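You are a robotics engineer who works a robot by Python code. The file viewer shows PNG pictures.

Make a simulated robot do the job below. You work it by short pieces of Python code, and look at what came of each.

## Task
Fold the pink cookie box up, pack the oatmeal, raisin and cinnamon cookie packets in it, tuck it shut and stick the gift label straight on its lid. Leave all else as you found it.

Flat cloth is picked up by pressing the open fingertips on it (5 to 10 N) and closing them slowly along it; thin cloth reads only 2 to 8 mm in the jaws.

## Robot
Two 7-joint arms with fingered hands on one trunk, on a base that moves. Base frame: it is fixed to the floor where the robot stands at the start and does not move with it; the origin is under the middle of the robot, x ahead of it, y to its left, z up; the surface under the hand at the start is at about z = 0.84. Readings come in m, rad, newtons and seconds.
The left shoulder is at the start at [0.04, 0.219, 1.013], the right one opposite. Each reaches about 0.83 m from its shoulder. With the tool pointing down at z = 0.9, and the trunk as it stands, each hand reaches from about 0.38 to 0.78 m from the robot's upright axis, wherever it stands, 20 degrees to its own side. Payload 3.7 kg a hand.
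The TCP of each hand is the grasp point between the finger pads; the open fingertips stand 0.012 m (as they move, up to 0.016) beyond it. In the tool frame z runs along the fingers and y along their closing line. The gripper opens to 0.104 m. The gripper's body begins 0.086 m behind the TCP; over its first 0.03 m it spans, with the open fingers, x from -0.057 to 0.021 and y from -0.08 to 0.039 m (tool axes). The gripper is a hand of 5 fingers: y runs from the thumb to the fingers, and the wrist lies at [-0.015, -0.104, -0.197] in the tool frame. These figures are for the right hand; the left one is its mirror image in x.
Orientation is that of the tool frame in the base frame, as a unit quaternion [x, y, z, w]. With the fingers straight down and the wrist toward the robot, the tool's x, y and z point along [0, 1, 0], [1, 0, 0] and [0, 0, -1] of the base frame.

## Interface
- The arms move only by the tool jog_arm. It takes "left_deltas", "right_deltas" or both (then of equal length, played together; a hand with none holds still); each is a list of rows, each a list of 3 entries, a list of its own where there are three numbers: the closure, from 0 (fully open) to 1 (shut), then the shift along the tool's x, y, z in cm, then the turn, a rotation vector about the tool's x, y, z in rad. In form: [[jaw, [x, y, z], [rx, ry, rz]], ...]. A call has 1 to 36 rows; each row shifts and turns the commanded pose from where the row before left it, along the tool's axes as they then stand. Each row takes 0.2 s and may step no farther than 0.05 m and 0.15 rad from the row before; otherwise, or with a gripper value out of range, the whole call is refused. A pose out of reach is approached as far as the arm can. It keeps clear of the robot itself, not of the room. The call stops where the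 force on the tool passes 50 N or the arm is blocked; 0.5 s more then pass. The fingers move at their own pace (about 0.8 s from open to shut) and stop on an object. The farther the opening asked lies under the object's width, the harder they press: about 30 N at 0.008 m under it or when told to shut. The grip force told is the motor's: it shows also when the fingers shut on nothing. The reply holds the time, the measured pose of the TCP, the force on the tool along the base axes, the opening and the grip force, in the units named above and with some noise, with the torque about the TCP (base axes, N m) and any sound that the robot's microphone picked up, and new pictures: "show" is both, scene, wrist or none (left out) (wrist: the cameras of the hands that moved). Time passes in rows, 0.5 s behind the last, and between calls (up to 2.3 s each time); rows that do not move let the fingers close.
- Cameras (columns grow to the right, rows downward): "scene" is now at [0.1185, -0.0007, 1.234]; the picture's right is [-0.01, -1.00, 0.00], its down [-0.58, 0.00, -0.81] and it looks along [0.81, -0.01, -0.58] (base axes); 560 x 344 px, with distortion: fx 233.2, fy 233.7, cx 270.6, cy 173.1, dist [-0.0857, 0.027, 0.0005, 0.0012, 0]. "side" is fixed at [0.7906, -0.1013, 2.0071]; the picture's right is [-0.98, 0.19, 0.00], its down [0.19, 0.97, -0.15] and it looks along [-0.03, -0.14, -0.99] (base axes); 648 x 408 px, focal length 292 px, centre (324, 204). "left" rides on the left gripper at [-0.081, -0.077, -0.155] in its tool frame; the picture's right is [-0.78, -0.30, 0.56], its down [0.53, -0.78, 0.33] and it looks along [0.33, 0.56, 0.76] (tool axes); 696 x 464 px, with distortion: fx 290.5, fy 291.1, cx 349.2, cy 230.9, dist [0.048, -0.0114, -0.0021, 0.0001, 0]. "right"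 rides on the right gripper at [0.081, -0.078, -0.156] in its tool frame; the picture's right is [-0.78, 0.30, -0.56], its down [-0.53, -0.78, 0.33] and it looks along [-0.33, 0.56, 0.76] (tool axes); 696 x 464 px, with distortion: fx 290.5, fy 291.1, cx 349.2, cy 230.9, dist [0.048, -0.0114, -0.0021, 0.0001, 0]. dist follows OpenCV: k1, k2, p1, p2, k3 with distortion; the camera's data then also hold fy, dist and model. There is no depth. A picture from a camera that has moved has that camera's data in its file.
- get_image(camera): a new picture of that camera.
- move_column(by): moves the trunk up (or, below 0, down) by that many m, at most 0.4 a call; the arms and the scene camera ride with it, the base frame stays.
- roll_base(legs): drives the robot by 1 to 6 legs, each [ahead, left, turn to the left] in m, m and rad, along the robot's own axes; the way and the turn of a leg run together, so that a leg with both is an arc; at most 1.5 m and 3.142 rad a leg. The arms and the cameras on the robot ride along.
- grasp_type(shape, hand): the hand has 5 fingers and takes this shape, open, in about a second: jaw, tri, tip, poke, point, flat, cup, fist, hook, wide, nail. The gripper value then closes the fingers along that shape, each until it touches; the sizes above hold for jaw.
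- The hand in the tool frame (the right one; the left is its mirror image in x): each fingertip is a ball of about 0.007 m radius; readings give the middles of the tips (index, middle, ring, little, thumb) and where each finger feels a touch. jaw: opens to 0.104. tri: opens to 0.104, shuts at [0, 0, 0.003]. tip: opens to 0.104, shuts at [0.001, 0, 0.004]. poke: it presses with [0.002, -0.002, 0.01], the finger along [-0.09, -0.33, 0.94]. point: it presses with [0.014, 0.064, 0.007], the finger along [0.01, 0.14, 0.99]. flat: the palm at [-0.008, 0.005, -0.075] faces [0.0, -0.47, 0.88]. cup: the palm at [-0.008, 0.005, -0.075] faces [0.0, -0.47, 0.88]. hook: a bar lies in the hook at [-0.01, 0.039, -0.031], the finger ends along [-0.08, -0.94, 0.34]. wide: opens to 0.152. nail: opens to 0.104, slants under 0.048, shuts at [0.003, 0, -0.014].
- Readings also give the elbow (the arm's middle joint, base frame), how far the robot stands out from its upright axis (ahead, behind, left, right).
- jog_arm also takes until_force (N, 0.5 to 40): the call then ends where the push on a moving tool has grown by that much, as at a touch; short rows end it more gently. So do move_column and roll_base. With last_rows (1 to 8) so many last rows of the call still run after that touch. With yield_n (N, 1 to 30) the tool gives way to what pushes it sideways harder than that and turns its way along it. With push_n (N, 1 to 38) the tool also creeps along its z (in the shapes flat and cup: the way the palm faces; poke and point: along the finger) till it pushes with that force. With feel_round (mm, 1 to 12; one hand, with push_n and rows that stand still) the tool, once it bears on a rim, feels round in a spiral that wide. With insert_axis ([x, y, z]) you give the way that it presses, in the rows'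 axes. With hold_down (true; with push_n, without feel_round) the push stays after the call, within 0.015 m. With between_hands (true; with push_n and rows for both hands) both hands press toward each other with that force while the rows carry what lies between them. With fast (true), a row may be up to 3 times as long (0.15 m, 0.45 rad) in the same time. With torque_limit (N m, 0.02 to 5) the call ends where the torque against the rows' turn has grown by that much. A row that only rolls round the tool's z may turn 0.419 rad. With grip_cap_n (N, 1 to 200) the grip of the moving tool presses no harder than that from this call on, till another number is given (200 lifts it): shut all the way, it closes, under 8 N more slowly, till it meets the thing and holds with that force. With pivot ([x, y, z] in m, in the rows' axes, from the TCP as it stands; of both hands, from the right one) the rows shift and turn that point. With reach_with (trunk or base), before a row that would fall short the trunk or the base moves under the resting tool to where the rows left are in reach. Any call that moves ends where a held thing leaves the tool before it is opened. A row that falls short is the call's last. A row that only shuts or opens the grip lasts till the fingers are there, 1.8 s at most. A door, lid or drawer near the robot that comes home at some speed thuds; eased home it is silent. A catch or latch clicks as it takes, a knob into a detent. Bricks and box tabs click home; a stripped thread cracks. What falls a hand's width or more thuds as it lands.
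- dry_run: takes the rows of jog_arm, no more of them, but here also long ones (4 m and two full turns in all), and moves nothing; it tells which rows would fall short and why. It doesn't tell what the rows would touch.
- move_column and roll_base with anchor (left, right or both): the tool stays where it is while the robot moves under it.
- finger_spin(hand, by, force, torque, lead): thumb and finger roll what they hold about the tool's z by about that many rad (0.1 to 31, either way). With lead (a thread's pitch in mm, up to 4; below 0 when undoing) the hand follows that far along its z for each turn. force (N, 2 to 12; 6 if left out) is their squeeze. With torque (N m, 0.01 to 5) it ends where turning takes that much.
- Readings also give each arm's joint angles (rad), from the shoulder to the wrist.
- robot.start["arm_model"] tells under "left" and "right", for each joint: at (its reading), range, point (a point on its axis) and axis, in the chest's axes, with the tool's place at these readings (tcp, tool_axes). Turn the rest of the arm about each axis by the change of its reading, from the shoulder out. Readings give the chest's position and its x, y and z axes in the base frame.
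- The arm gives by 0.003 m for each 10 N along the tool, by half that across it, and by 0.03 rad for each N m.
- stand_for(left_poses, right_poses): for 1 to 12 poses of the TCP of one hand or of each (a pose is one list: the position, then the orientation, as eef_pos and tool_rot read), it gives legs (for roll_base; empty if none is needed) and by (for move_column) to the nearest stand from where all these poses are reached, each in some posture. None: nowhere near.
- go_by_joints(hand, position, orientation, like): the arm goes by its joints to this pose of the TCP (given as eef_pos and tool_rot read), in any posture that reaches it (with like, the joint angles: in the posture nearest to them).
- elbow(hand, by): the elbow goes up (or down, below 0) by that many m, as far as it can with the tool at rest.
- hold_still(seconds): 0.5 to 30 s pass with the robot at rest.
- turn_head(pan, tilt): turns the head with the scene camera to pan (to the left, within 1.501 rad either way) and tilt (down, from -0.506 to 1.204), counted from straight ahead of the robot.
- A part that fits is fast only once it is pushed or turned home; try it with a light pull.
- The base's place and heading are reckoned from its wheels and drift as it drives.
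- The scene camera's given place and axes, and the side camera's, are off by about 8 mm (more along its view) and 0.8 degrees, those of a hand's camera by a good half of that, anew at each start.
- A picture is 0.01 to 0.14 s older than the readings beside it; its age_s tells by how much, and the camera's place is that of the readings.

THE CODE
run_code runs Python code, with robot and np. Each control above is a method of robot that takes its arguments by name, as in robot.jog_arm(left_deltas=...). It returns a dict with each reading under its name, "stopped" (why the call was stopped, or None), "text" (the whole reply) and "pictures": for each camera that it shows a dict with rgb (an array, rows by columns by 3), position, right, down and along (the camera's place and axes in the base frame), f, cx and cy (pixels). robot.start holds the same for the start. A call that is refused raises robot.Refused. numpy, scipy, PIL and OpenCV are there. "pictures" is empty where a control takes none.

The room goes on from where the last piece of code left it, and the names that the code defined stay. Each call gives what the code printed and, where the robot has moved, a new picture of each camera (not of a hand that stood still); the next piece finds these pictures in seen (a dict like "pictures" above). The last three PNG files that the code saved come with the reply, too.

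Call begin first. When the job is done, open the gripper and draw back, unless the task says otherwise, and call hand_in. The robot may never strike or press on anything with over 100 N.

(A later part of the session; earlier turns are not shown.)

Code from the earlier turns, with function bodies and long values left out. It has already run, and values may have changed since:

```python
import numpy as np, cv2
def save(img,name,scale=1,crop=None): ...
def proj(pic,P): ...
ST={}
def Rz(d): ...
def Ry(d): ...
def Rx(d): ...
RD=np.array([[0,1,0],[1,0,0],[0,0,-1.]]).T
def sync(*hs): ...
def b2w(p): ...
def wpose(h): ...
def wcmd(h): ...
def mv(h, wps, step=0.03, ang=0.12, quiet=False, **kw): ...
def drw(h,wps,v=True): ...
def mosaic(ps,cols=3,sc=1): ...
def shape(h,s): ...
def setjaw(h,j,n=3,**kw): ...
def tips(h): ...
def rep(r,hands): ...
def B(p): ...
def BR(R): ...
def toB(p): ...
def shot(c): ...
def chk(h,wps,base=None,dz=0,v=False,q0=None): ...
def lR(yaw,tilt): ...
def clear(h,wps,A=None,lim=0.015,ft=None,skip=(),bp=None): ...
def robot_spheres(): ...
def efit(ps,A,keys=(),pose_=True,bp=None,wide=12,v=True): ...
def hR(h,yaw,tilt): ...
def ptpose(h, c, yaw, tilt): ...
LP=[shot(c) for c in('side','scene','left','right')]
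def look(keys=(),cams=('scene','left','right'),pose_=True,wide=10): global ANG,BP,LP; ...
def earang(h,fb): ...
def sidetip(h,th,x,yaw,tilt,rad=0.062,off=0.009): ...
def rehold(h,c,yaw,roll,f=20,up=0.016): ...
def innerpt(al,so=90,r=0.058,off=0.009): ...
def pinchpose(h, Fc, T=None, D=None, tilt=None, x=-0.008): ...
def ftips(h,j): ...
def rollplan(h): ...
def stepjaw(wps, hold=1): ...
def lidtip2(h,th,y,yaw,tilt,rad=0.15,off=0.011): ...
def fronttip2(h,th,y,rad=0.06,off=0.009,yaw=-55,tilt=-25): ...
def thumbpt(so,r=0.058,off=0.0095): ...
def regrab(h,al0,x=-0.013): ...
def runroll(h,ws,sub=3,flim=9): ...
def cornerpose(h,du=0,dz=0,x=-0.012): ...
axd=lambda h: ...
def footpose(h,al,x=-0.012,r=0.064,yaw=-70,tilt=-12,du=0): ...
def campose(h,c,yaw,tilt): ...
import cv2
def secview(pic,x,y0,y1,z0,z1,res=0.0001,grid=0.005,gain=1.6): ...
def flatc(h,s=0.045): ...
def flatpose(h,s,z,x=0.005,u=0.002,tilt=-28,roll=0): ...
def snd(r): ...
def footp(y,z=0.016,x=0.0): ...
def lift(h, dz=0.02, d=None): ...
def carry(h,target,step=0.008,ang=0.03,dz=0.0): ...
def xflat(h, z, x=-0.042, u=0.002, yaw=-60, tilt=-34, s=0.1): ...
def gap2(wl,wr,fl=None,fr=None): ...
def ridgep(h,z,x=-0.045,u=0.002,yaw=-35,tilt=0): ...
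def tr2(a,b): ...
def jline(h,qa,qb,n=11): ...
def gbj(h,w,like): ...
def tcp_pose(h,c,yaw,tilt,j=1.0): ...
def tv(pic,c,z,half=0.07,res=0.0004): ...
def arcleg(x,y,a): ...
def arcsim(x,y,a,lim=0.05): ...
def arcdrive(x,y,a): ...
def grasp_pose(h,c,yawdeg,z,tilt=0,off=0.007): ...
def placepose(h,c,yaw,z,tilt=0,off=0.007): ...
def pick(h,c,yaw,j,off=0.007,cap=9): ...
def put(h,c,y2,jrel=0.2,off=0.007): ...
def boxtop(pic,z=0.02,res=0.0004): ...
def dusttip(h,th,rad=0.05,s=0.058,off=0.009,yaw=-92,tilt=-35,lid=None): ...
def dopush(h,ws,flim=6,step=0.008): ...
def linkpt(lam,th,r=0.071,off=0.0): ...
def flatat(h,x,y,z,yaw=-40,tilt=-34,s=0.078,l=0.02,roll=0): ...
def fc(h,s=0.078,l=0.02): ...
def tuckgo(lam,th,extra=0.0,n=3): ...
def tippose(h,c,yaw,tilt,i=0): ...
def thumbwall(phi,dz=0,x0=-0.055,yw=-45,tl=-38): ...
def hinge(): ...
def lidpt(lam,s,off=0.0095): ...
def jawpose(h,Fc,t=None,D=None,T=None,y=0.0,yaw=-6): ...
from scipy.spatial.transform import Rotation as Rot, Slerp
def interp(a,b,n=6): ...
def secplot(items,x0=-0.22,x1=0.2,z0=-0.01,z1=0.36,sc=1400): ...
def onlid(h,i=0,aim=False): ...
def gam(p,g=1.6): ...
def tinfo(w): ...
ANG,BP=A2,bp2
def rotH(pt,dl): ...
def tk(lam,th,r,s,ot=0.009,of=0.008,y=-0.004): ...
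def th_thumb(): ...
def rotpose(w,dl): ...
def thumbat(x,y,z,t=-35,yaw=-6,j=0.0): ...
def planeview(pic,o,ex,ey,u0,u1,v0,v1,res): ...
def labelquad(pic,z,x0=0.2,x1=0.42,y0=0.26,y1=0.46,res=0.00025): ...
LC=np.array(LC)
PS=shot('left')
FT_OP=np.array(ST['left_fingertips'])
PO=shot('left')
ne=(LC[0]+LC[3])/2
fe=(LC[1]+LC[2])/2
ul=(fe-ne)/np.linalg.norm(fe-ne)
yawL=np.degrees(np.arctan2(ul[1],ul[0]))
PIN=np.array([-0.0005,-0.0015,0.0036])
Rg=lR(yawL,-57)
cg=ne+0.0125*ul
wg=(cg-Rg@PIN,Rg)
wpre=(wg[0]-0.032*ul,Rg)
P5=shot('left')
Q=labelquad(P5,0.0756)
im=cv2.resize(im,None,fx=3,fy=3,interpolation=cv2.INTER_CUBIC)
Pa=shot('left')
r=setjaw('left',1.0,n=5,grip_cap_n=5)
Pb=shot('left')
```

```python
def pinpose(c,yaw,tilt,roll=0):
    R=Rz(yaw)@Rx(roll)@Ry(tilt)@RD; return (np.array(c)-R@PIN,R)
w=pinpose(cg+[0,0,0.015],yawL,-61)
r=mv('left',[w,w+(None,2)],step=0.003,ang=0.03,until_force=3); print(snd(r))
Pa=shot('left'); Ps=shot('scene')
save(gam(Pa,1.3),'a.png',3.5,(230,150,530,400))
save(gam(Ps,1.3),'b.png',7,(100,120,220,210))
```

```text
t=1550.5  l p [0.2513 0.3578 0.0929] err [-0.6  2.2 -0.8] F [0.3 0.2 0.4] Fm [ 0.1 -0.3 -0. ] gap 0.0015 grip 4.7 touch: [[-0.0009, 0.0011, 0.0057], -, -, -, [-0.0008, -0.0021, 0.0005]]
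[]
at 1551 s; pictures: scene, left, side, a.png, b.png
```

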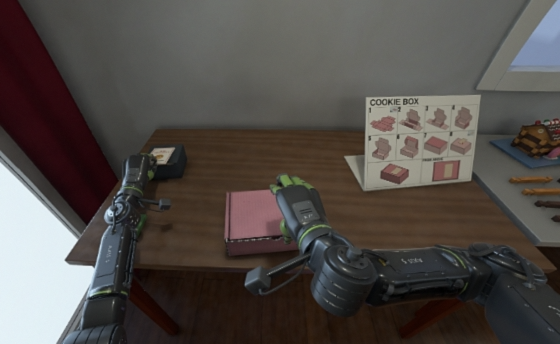

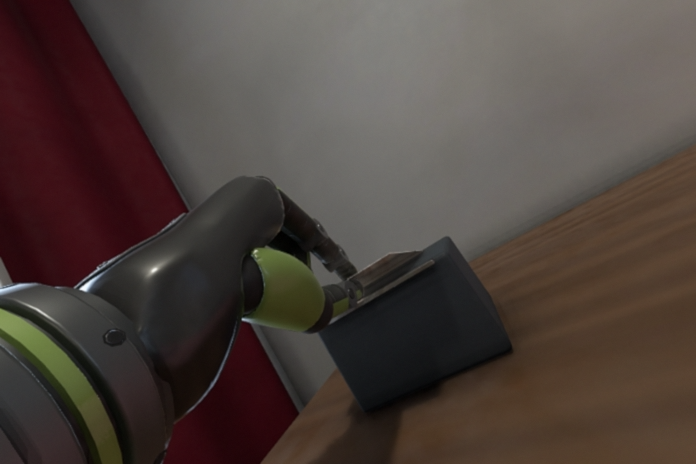

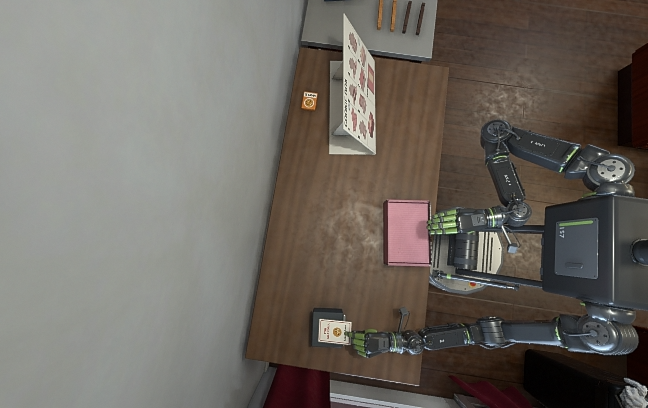

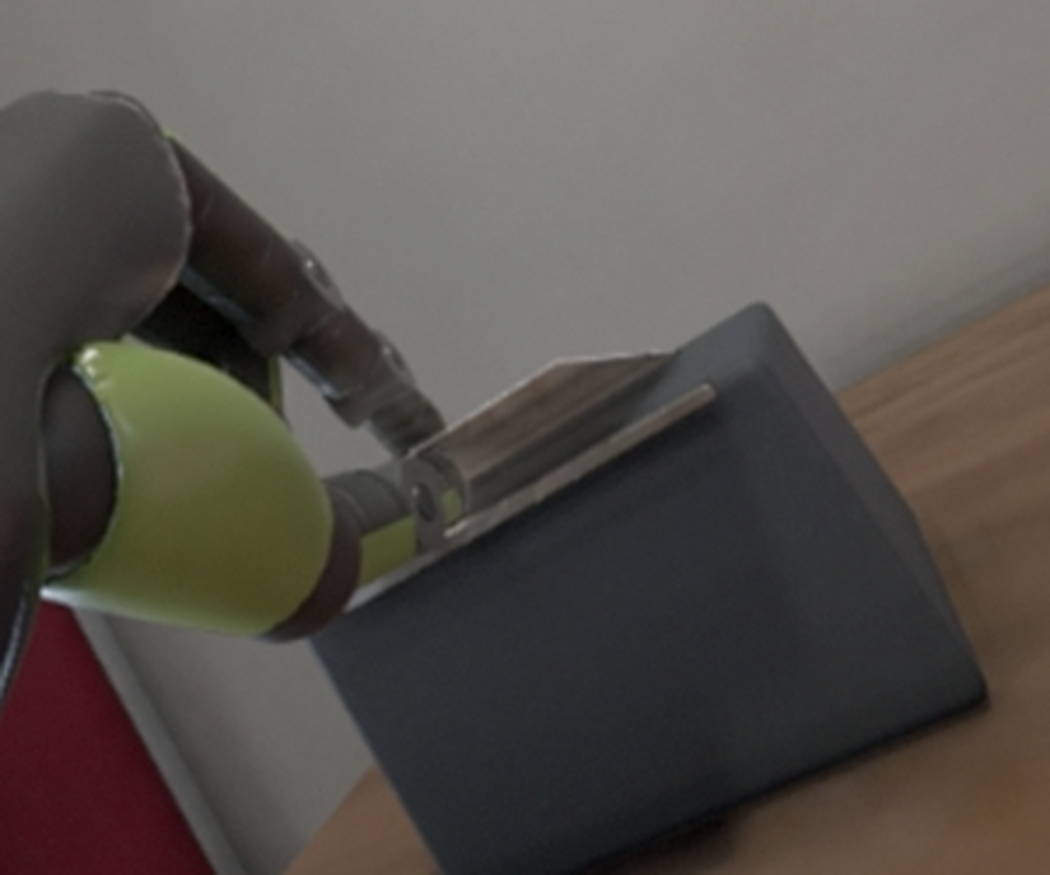

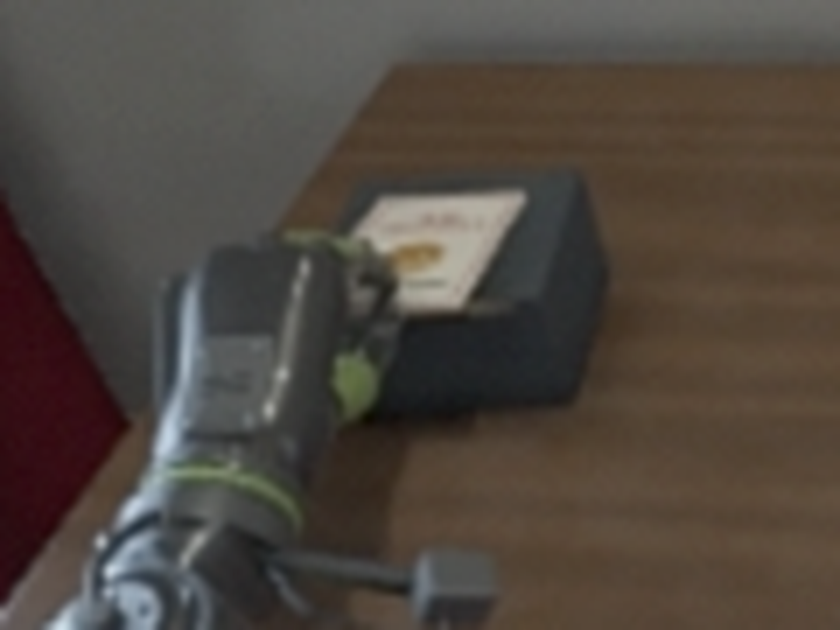

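```python
ws=[pinpose(cg+[0,0,0.04],yawL,-66),pinpose(cg+[-0.002,0,0.085],yawL,-70)]
print(chk('left',ws,v=True)); clear('left',ws,lim=0.04,skip=('disp',))
r=mv('left',ws+[ws[-1]+(None,2)],step=0.005,ang=0.03); print(snd(r))
Pa=shot('left'); Ps=shot('scene'); Pr=shot('right')
save(gam(Pa,1.3),'a.png',3.5,(230,150,530,400))
save(gam(Ps,1.3),'b.png',7,(90,90,220,210))
save(gam(Pr,1.3),'c.png',5,(20,0,260,170))
```

```text
[ 0.43  0.23  0.22  1.25 -1.02  0.2   1.16] elbow [-0.25  0.27  0.08] wrist [0.03 0.35 0.1 ]
[ 0.43  0.28  0.17  1.33 -0.89  0.15  1.11] elbow [-0.25  0.28  0.08] wrist [0.03 0.35 0.13]
0.63(j2) 0.68(j2)
l clear: pecan 30mm wrist@0
t=1553.9  l p [0.2494 0.3569 0.1643] err [-0.   1.4  1. ] F [-0.7 -0.1 -0.1] Fm [-0.2 -0.2  0.4] gap 0.0013 grip 4.8 touch: [[-0.0012, -0.0001, 0.0028], -, -, -, [-0.0013, -0.0007, 0.003]]
[]
at 1554 s; pictures: scene, left, side, a.png, b.png, c.png
```

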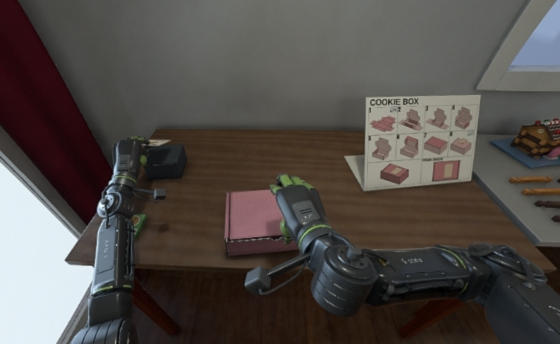

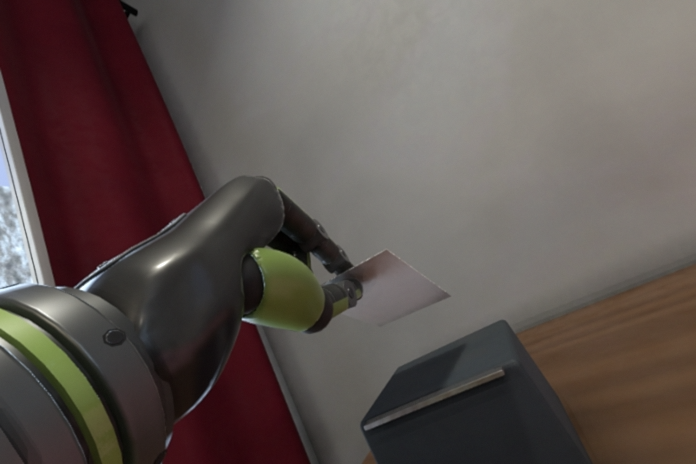

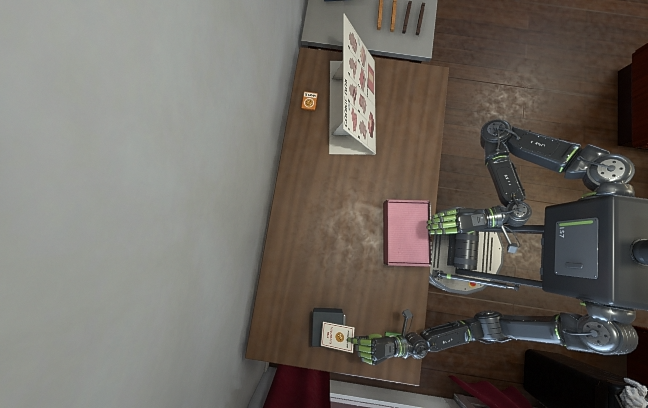

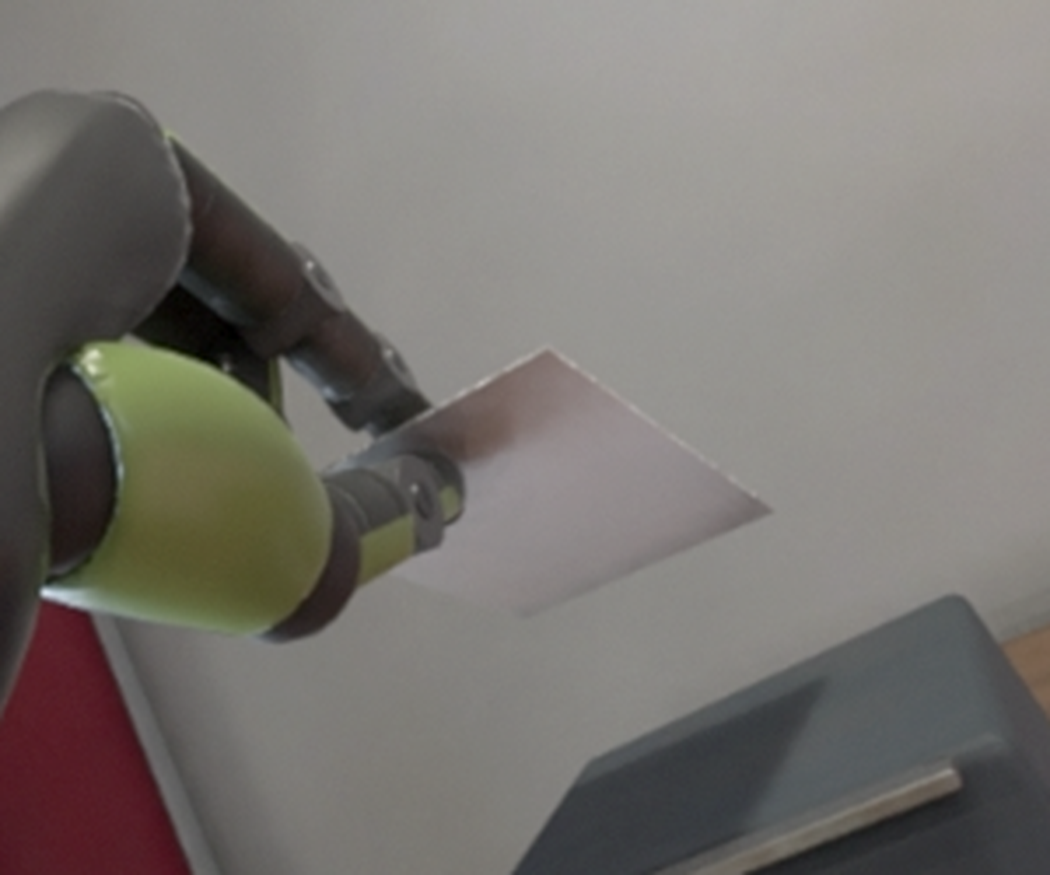

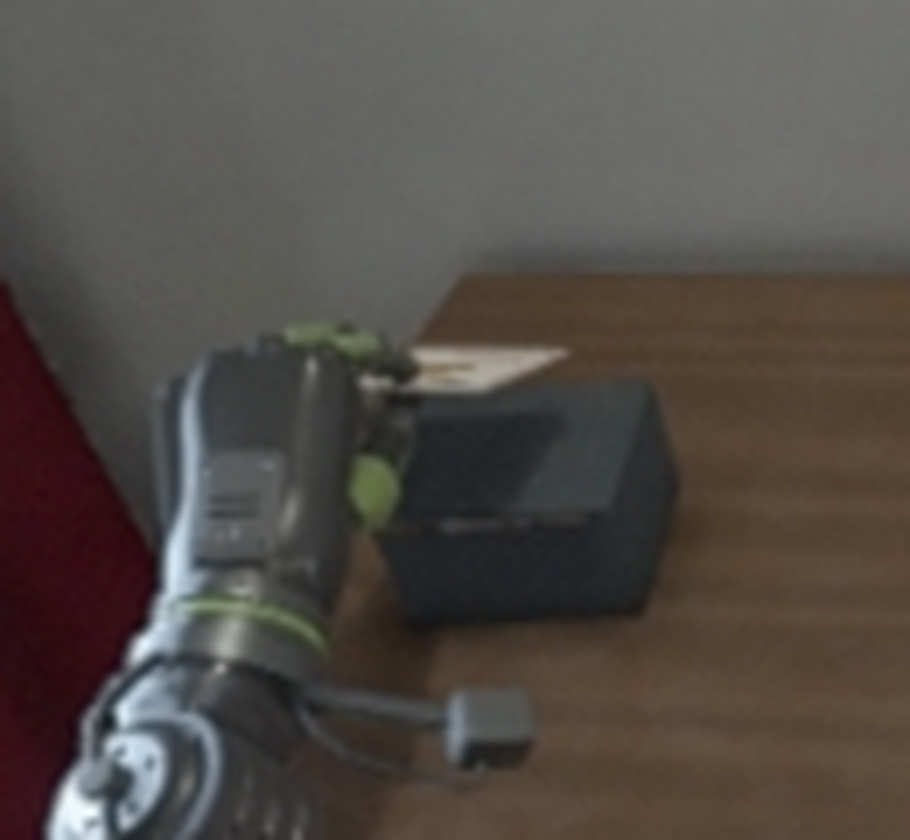

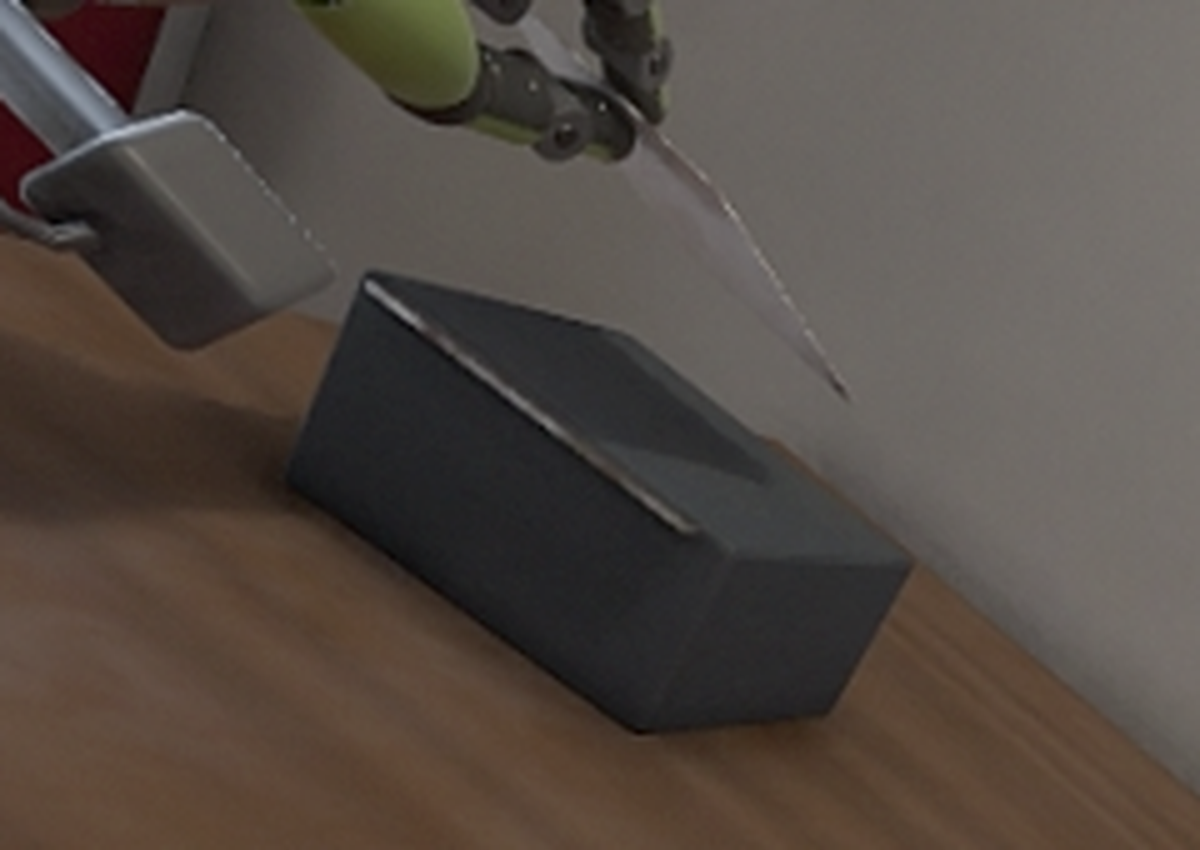

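```python
from scipy.optimize import least_squares
LW,LL=0.0765,0.1155
LCO=np.array([[-LL/2,-LW/2,0],[LL/2,-LW/2,0],[LL/2,LW/2,0],[-LL/2,LW/2,0]])  # NR, FR, FL, NL
def labT(x): return x[:3],Rot.from_euler('zyx',x[3:],degrees=True).as_matrix()
def labfit(obs,x0,pin=None,v=True):
    def f(x):
        c,R=labT(x); e=[]
        for P,i,u,w in obs: e+=list(np.array(proj(P,(c+R@LCO[i])[None]))[0]-[u,w])
        if pin is not None: e.append((pin-c)@R[:,2]/0.0007)
        return e
    s=least_squares(f,x0,x_scale=[.001]*3+[1]*3)
    if v: print(np.round(s.x,4),np.round(s.fun,1))
    return s.x
p,R=wpose('left'); pin=p+R@np.array([-0.0012,-0.0004,0.003])
x=labfit([(Pa,0,385.9,248.8),(Pa,1,450.5,295.6),(Pa,2,379.6,325.9),(Pr,1,189.6,79.6),(Pr,0,162,37.2)],np.r_[pin+[0.04,0,-0.015],5,20,0],pin)
c,RL=labT(x); LT=(R.T@(c-p),R.T@RL); print('in tool',np.round(LT[0],4),np.round(LT[1],3),'pin in label',np.round(RL.T@(pin-c),4))
pr,Rr=wcmd('right'); print(ST['right_joint angles'])
wr=(np.array([0.07,-0.21,0.21]),BR(hR('right',-65,-15)))
path=interp((pr,Rr),wr,7); print(chk('right',path,v=True)); clear('right',path,lim=0.05)
```

```text
[ 0.2899  0.358   0.1445  3.2716 25.5807  3.2961] [-1.4  0.1  0.3  0.2 -1.8  0.   2.   2.1  1.3  1.   0.6]
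in tool [-0.0028 -0.0049  0.0447] [[-0.004  0.996 -0.09 ]
 [-0.095  0.089  0.992]
 [ 0.996  0.012  0.094]] pin in label [-0.0419  0.0015  0.0004]
[0.97, 0.531, -1.347, 2.419, -0.103, -1.59, 1.251]
[ 0.71  0.45 -1.12  2.42 -0.18 -1.55  1.01] elbow [-0.2  -0.37  0.14] wrist [-0.2  -0.11  0.28]
[ 0.78  0.66 -1.01  2.42  0.15 -1.31  0.94] elbow [-0.21 -0.43  0.18] wrist [-0.17 -0.16  0.29]
[ 0.88  0.86 -0.98  2.35  0.5  -1.03  0.79] elbow [-0.22 -0.48  0.22] wrist [-0.13 -0.21  0.31]
[ 0.99  0.99 -0.99  2.23  0.91 -0.82  0.47] elbow [-0.23 -0.5   0.26] wrist [-0.09 -0.26  0.33]
[ 1.07  1.04 -1.    2.06  1.38 -0.78 -0.01] elbow [-0.24 -0.51  0.28] wrist [-0.05 -0.3   0.34]
[ 1.04  0.98 -0.86  1.86  1.69 -0.98 -0.42] elbow [-0.23 -0.5   0.27] wrist [-0.01 -0.33  0.36]
[ 1.07  0.89 -0.77  1.63  1.83 -1.25 -0.68] elbow [-0.21 -0.48  0.27] wrist [ 0.04 -0.36  0.37]
0.10(j4) 0.09(j4) 0.16(j4) 0.29(j4) 0.46(j4) 0.66(j4) 0.76(j6)
r clear: ok
at 1554 s; pictures: none, as the robot has not moved
```

```python
if drw('right',[wr]): r=mv('right',[wr],step=0.025,ang=0.1)
r=shape('right','point'); sync('right'); print(ST['right_joint angles'],ST['right_fingertips'],ST['left_touch'])
# candidates for holding the far edge
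def labpose(cB,pitch,yaw=0,roll=0):
    # hand pose for a label whose far-edge middle is at cB (box frame), near end raised by pitch
    RL=BR(Rz(yaw)@Ry(pitch)@Rx(roll)); c=B(cB)-RL@[LL/2,0,0]; R=RL@LT[1].T; return (c-R@LT[0],R)
for pit in (32,25,20):
    w=labpose((0.058,-0.019,0.079),pit); print(pit,tinfo(w+(1,)),chk('left',[w],v=True),np.round(toB(w[0]),4),end=' '); clear('left',[w],lim=0.03)
w=labpose((0.058,-0.019,0.079),25)
for yaw,tilt in [(-70,-10),(-80,-10),(-90,-10),(-70,5),(-60,0)]:
    wf=ptpose('right',(0.05,0.019,0.09),yaw,tilt); print(yaw,tilt,chk('right',[wf]),gap2(w,wf),end=' '); clear('right',[wf],lim=0.03)
```

```text
right every row is in reach
t=1557.1  r p [ 0.0709 -0.2059  0.2126] err [0.9 4.1 2.6] F [-0.6  0.3  0. ] gap 0.1031
[1.415, 1.009, -1.283, 1.642, 2.082, -1.012, -0.764] [[0.0133, 0.0601, 0.0022], [-0.0109, -0.0073, -0.0555], [-0.0258, -0.0102, -0.0604], [-0.0375, -0.01, -0.0616], [0.0194, 0.0332, -0.0271]] [[-0.0011, -0.0007, 0.0025], None, None, None, [-0.0013, -0.0012, 0.0031]]
[ 0.23  0.03 -1.01  1.82 -1.42 -1.21  1.35] elbow [-0.32  0.18  0.05] wrist [-0.18 -0.06  0.13]
32 tilt -63 jaw 1.00 0.43(j2) [-0.0289 -0.0163  0.1338] l clear: ok
[ 0.21  0.05 -1.04  1.73 -1.61 -1.21  1.53] elbow [-0.32  0.19  0.05] wrist [-0.18 -0.07  0.09]
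25 tilt -70 jaw 1.00 0.45(j2) [-0.0349 -0.0163  0.1228] l clear: front 25mm thumb@0, lid 28mm thumb@0, tuck 29mm thumb@0
[ 0.05 -0.05 -0.86  1.64  1.2   1.04 -1.42] elbow [-0.37  0.16  0.04] wrist [-0.18 -0.07  0.06]
20 tilt -75 jaw 1.00 0.35(j2) [-0.0384 -0.0163  0.1145] l clear: front 13mm thumb@0, lid 17mm thumb@0, tuck 17mm thumb@0
-70 -10 0.91(j2) 55mm index/thumb r clear: back 18mm index@0, lid 1mm index@0
-80 -10 0.75(j6) 61mm index/thumb r clear: back 18mm index@0, lid 1mm index@0
-90 -10 0.58(j6) 67mm index/index r clear: back 18mm index@0, lid 1mm index@0
-70 5 0.79(j6) 54mm index/thumb r clear: back 18mm index@0, lid 1mm index@0
-60 0 0.94(j2) 49mm index/thumb r clear: back 19mm index@0, lid 1mm index@0
at 1559 s; pictures: scene, right, side
```

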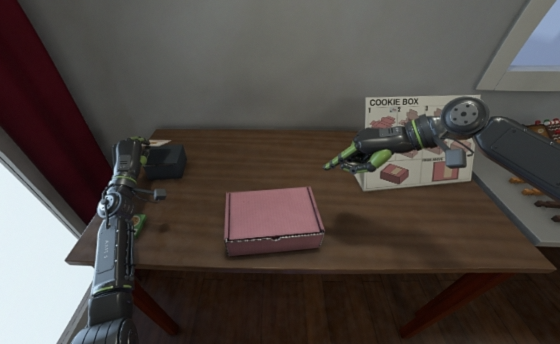

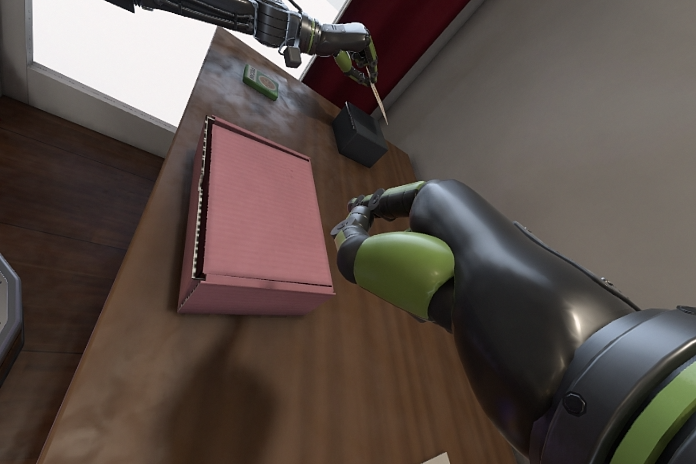

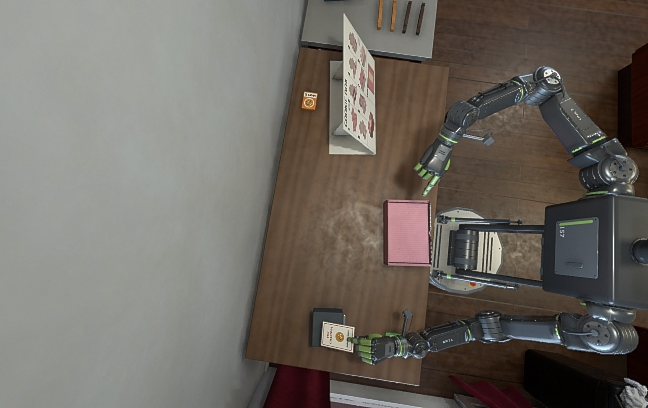

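```python
wabove=labpose((0.058,-0.019,0.112),28)
w1=(np.array([0.19,0.33,0.19]),wabove[1]); w2=(np.array([0.10,0.15,0.185]),wabove[1])
path=interp(wcmd('left'),w1,3)+interp(w1,w2,4)[1:]+interp(w2,wabove,4)[1:]
print(chk('left',path,v=True)); clear('left',path,lim=0.04); print([gap2(w,wcmd('right')) for w in path[-2:]])
wlow=labpose((0.058,-0.019,0.079),28); wlow2=(wlow[0]+[-0.012,0,-0.03],wlow[1])
ok=drw('left',[w1,w2,wabove,wlow,wlow2])
```

```text
[ 0.43  0.25  0.21  1.32 -1.01  0.18  1.2 ] elbow [-0.25  0.27  0.09] wrist [0.03 0.35 0.13]
[ 0.32  0.37  0.04  1.54 -0.9  -0.09  1.28] elbow [-0.29  0.31  0.08] wrist [-0.    0.33  0.15]
[ 0.23  0.46 -0.04  1.73 -0.77 -0.3   1.25] elbow [-0.31  0.33  0.08] wrist [-0.03  0.31  0.17]
[ 0.16  0.38 -0.11  1.89 -0.84 -0.43  1.21] elbow [-0.33  0.3   0.07] wrist [-0.06  0.25  0.17]
[ 0.11  0.33 -0.26  2.02 -0.97 -0.58  1.23] elbow [-0.35  0.29  0.06] wrist [-0.09  0.19  0.17]
[ 0.1   0.32 -0.46  2.09 -1.11 -0.77  1.27] elbow [-0.35  0.28  0.05] wrist [-0.12  0.13  0.16]
[ 0.16  0.26 -0.69  2.06 -1.25 -0.96  1.3 ] elbow [-0.33  0.26  0.05] wrist [-0.14  0.06  0.16]
[ 0.22  0.17 -0.89  1.98 -1.36 -1.11  1.32] elbow [-0.32  0.23  0.05] wrist [-0.16 -0.    0.15]
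[ 0.26  0.04 -1.04  1.85 -1.45 -1.24  1.34] elbow [-0.3   0.18  0.05] wrist [-0.18 -0.07  0.14]
0.65(j2) 0.78(j2) 0.79(j4) 0.62(j4) 0.50(j4) 0.42(j4) 0.45(j4) 0.53(j4) 0.44(j2)
l clear: ok
['151mm index/index', '102mm index/index']
left every row is in reach
at 1559 s; pictures: scene, side
```

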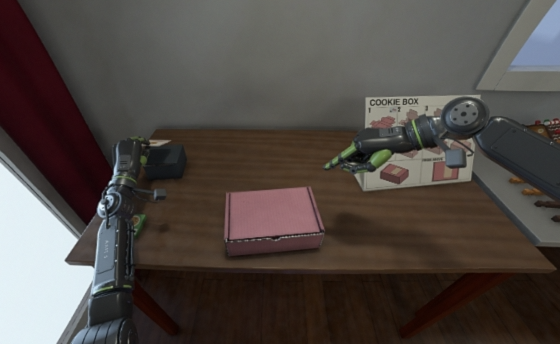

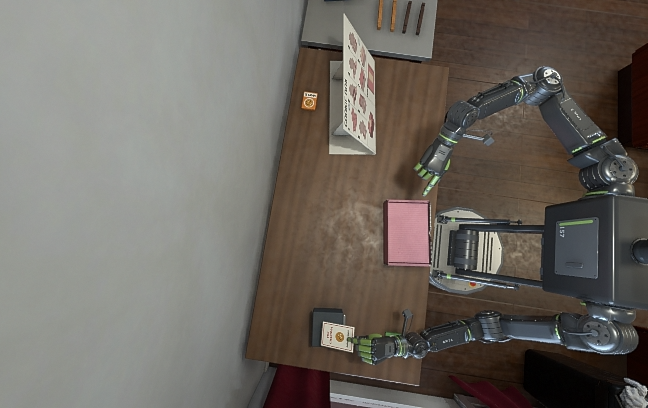

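```python
look(keys=('back','lid','front','sL','sR'),cams=('scene','right'),wide=5)
PBOX=LP[1]
save(boxtop(LP[1],0.078),'c.png')
r=mv('left',[w1,w2,wabove,wabove+(None,2)],step=0.015,ang=0.05)
print(ST['left_joint angles'],b2w(ST['left_elbow']),ST['left_touch'])
Pl,Pr,Ps=shot('left'),shot('right'),shot('scene')
def labnow():
    p,R=wpose('left'); return p+R@LT[0],R@LT[1]
def labover(P,c,RL,sc=3,crop=None,g=1.3,target=True):
    im=cv2.resize(gam(P,g),None,fx=sc,fy=sc,interpolation=cv2.INTER_CUBIC)
    for q in proj(P,c+LCO@RL.T): cv2.circle(im,(int(round((q[0]+.5)*sc-.5)),int(round((q[1]+.5)*sc-.5))),5,(0,255,255),1,cv2.LINE_AA)
    if target:
        for q in proj(P,np.array([B(v+[0,-0.019,0.078]) for v in LCO])): cv2.drawMarker(im,(int(round((q[0]+.5)*sc-.5)),int(round((q[1]+.5)*sc-.5))),(255,255,0),cv2.MARKER_CROSS,10,1)
    if crop: im=im[crop[1]*sc:crop[3]*sc,crop[0]*sc:crop[2]*sc]
    return im
c,RL=labnow()
save(labover(Pl,c,RL,4,(290,220,540,420)),'a.png'); save(labover(Pr,c,RL,4,(130,80,380,330)),'b.png')
```

```text
efit [ 0.0743 -0.0253  6.828 ] {'back': '90.8±0.2', 'lid': '91.1±0.3', 'front': '86.7±0.2', 'sL': '87.7±0.2', 'sR': '87.2±0.2'} n 1043 med 0.38
t=1566.6  l p [ 0.0443 -0.0396  0.1611] err [1.2 2.5 0.5] F [-0.3  0.4  0.1] Fm [-0.  -0.   0.1] gap 0.0013 grip 5.3 touch: [[-0.0006, -0.0002, 0.0028], -, -, -, [-0.0011, -0.0012, 0.0034]]
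[0.213, 0.014, -0.988, 1.866, -1.485, -1.175, 1.319] [-0.3184  0.1783  0.0466] [[-0.0006, -0.0002, 0.0028], None, None, None, [-0.0011, -0.0012, 0.0034]]
at 1567 s; pictures: scene, right, left, side, c.png, a.png, b.png
```

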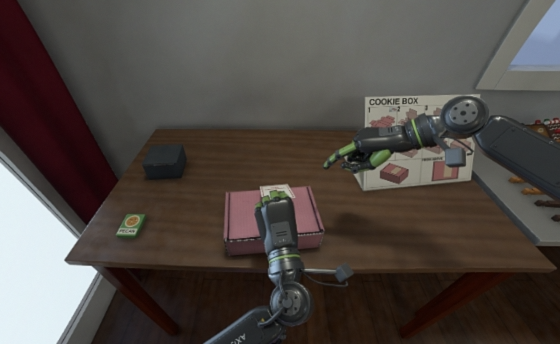

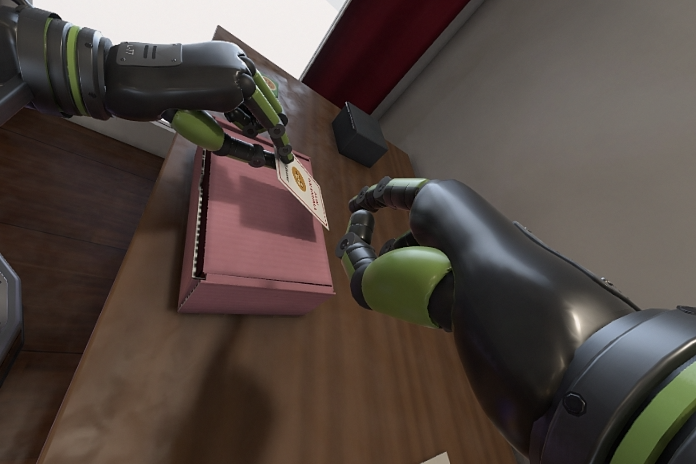

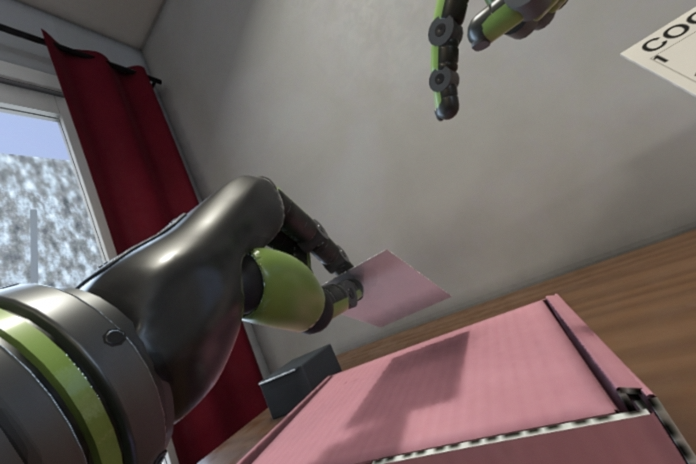

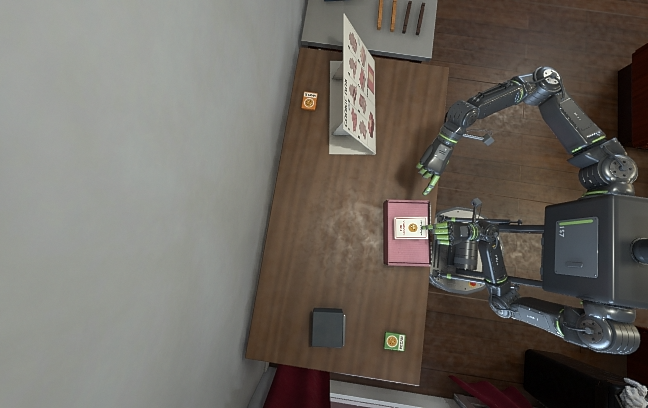

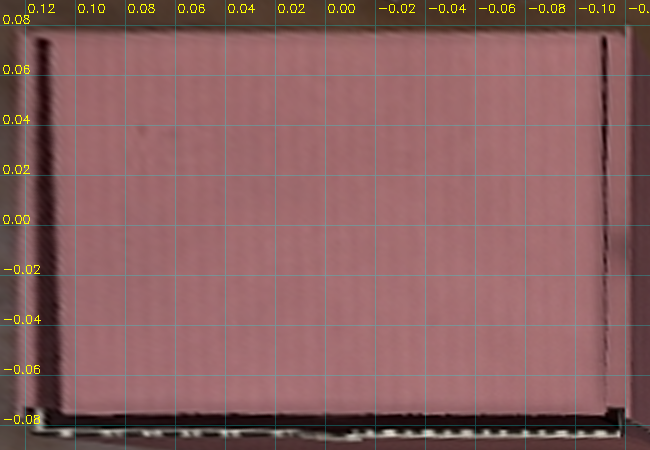

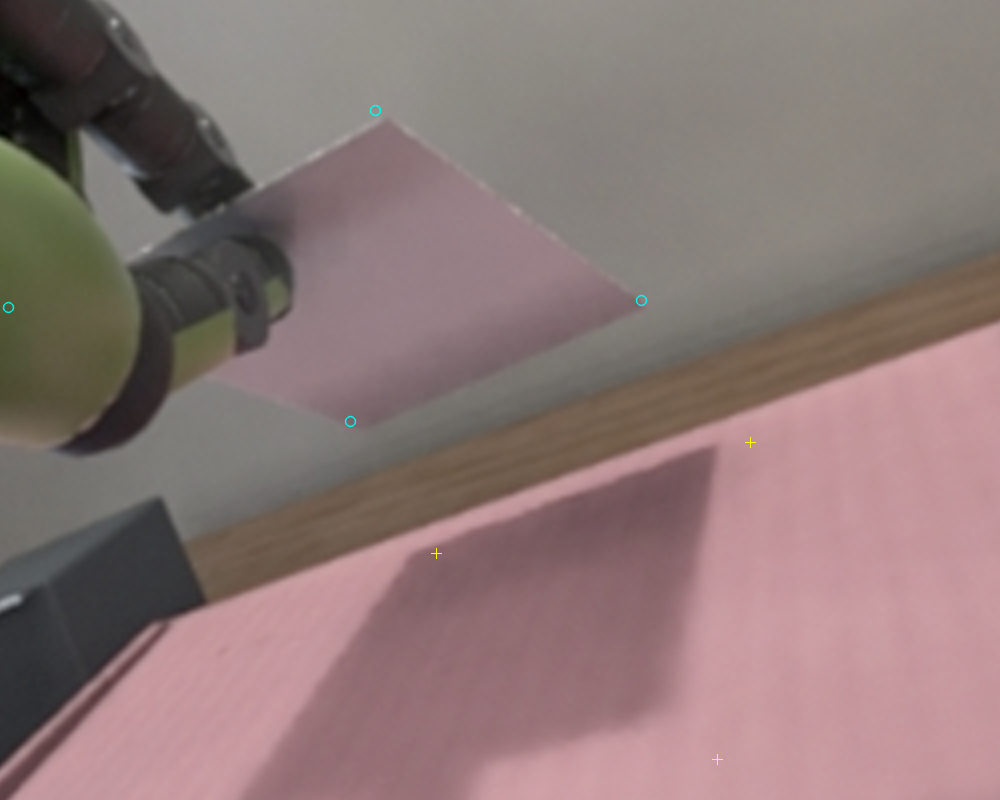

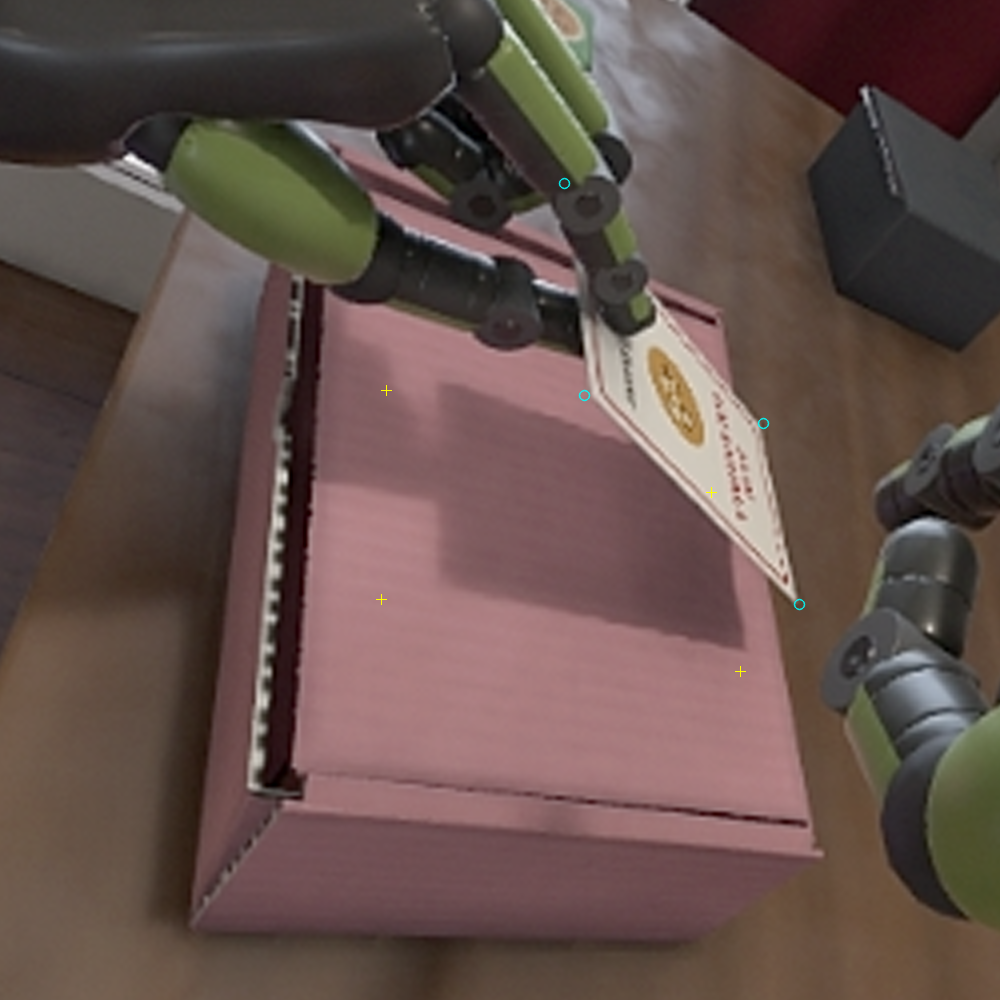

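```python
def cz(u,v,o,s): return (o[0]+(u+.5)/s-.5,o[1]+(v+.5)/s-.5)
oL,oR=(290,220),(130,80)
obs=[(Pl,0)+cz(387,118,oL,4),(Pl,1)+cz(643,301,oL,4),(Pl,2)+cz(367,426,oL,4),(Pr,0)+cz(592,393,oR,4),(Pr,1)+cz(799,605,oR,4),(Pr,2)+cz(760,428,oR,4)]
p,R=wpose('left'); pin=p+R@np.array([-0.001,-0.0007,0.003])
c,RL=labnow(); x0=np.r_[c,Rot.from_matrix(RL).as_euler('zyx',degrees=True)]
x=labfit(obs,x0,pin); c,RL=labT(x); LT=(R.T@(c-p),R.T@RL); print('in tool',np.round(LT[0],4),np.round(LT[1],3),'pin in label',np.round(RL.T@(pin-c),4))
print('corners in box',np.round([toB(q) for q in c+LCO@RL.T],4))
for ps in ([Pl],[Pr],[Pl,Pr],[Pl,Pr,Ps]):
    a_,b_=efit(ps,ANG,keys=('back','lid','front'),wide=5)
save(boxtop(Pl,0.078),'a.png'); save(boxtop(Ps,0.078),'b.png')
```

```text
[ 0.0861 -0.0372  0.1377  7.9101 27.9747 -4.6793] [-1.6 -0.7  1.   0.3 -1.8  0.4 -0.   1.8  0.8  0.8  1.   0.6  0.7]
in tool [-0.0028 -0.0057  0.0475] [[-0.01   0.997 -0.072]
 [-0.098  0.071  0.993]
 [ 0.995  0.017  0.097]] pin in label [-0.0448  0.0014  0.0005]
corners in box [[-0.0405 -0.0511  0.1657]
 [ 0.0612 -0.0518  0.111 ]
 [ 0.061   0.0247  0.1097]
 [-0.0407  0.0254  0.1645]]
efit [ 0.0767 -0.0257  6.9206] {'back': '91.7±1.2', 'lid': '90.3±1.2', 'front': '84.8±1.1'} n 253 med 0.22
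efit [ 0.0728 -0.0278  6.7381] {'back': '91.9±0.2', 'lid': '88.7±0.6', 'front': '86.8±0.2'} n 432 med 0.29
efit [ 0.0728 -0.0264  6.6978] {'back': '90.9±0.2', 'lid': '91.3±0.3', 'front': '86.5±0.2'} n 678 med 0.41
efit [ 0.0728 -0.0261  6.691 ] {'back': '90.1±0.2', 'lid': '92.1±0.2', 'front': '86.5±0.2'} n 1101 med 0.39
at 1567 s; pictures: a.png, b.png
```

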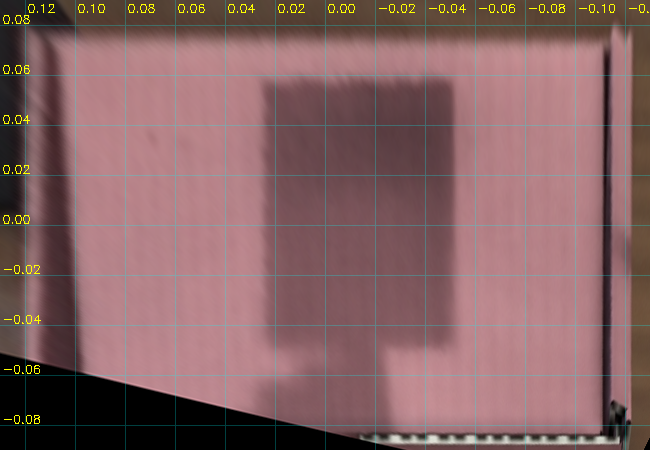

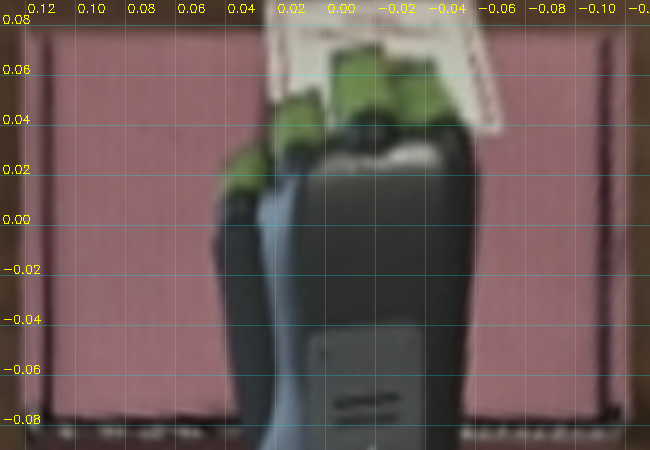

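```python
BP=np.array([0.0737,-0.0258,6.78])
def goto(h,w,n=2,tol=0.0007,**kw):
    # go, then take out the arm's resting error
    r=mv(h,[w,w+(None,2)],**kw)
    for i in range(n):
        p,R=wpose(h); e=w[0]-p; dR=w[1]@R.T
        if np.linalg.norm(e)<tol and Rot.from_matrix(dR).magnitude()<0.005: break
        pc,Rc=wcmd(h); r=mv(h,[(pc+e*0.8,Rot.from_rotvec(Rot.from_matrix(dR).as_rotvec()*0.7).as_matrix()@Rc,None,1),(pc+e*0.8,Rot.from_rotvec(Rot.from_matrix(dR).as_rotvec()*0.7).as_matrix()@Rc,None,2)],quiet=True)
    p,R=wpose(h); print('goto err',np.round((p-w[0])*1000,1),np.round(np.degrees(Rot.from_matrix(R@w[1].T).as_rotvec()),2)); return r
w=labpose((0.0587,-0.0195,0.0845),23); print(tinfo(w+(1,))); clear('left',[w],lim=0.03)
r=goto('left',w,step=0.006,ang=0.03)
print(ST['left_joint angles'],b2w(ST['left_elbow']))
Pl,Pr,Ps=shot('left'),shot('right'),shot('scene'); c,RL=labnow(); print(np.round([toB(q) for q in c+LCO@RL.T],4))
save(labover(Pl,c,RL,4,(290,220,540,420)),'a.png'); save(labover(Pr,c,RL,4,(130,80,380,330)),'b.png'); save(boxtop(Pl,0.0775),'c.png')
```

```text
tilt -73 jaw 1.00
l clear: front 27mm thumb@0
t=1568.3  l p [ 0.039  -0.0467  0.126 ] err [ 1.2  0.6 -0.5] F [-0.1 -0.1  0. ] Fm [-0.3  0.1 -0.1] gap 0.0013 grip 4.8 touch: [[-0.0003, -0.0002, 0.0029], -, -, -, [-0.0011, -0.001, 0.003]]
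goto err [0.7 0.5 0.4] [-0.   -0.21  0.2 ]
[0.211, 0.042, -1.051, 1.71, -1.658, -1.218, 1.541] [-0.3207  0.1848  0.0437]
[[-0.0467 -0.0573  0.13  ]
 [ 0.0598 -0.057   0.0853]
 [ 0.0595  0.0195  0.0852]
 [-0.047   0.0192  0.13  ]]
at 1570 s; pictures: scene, left, side, a.png, b.png, c.png
```

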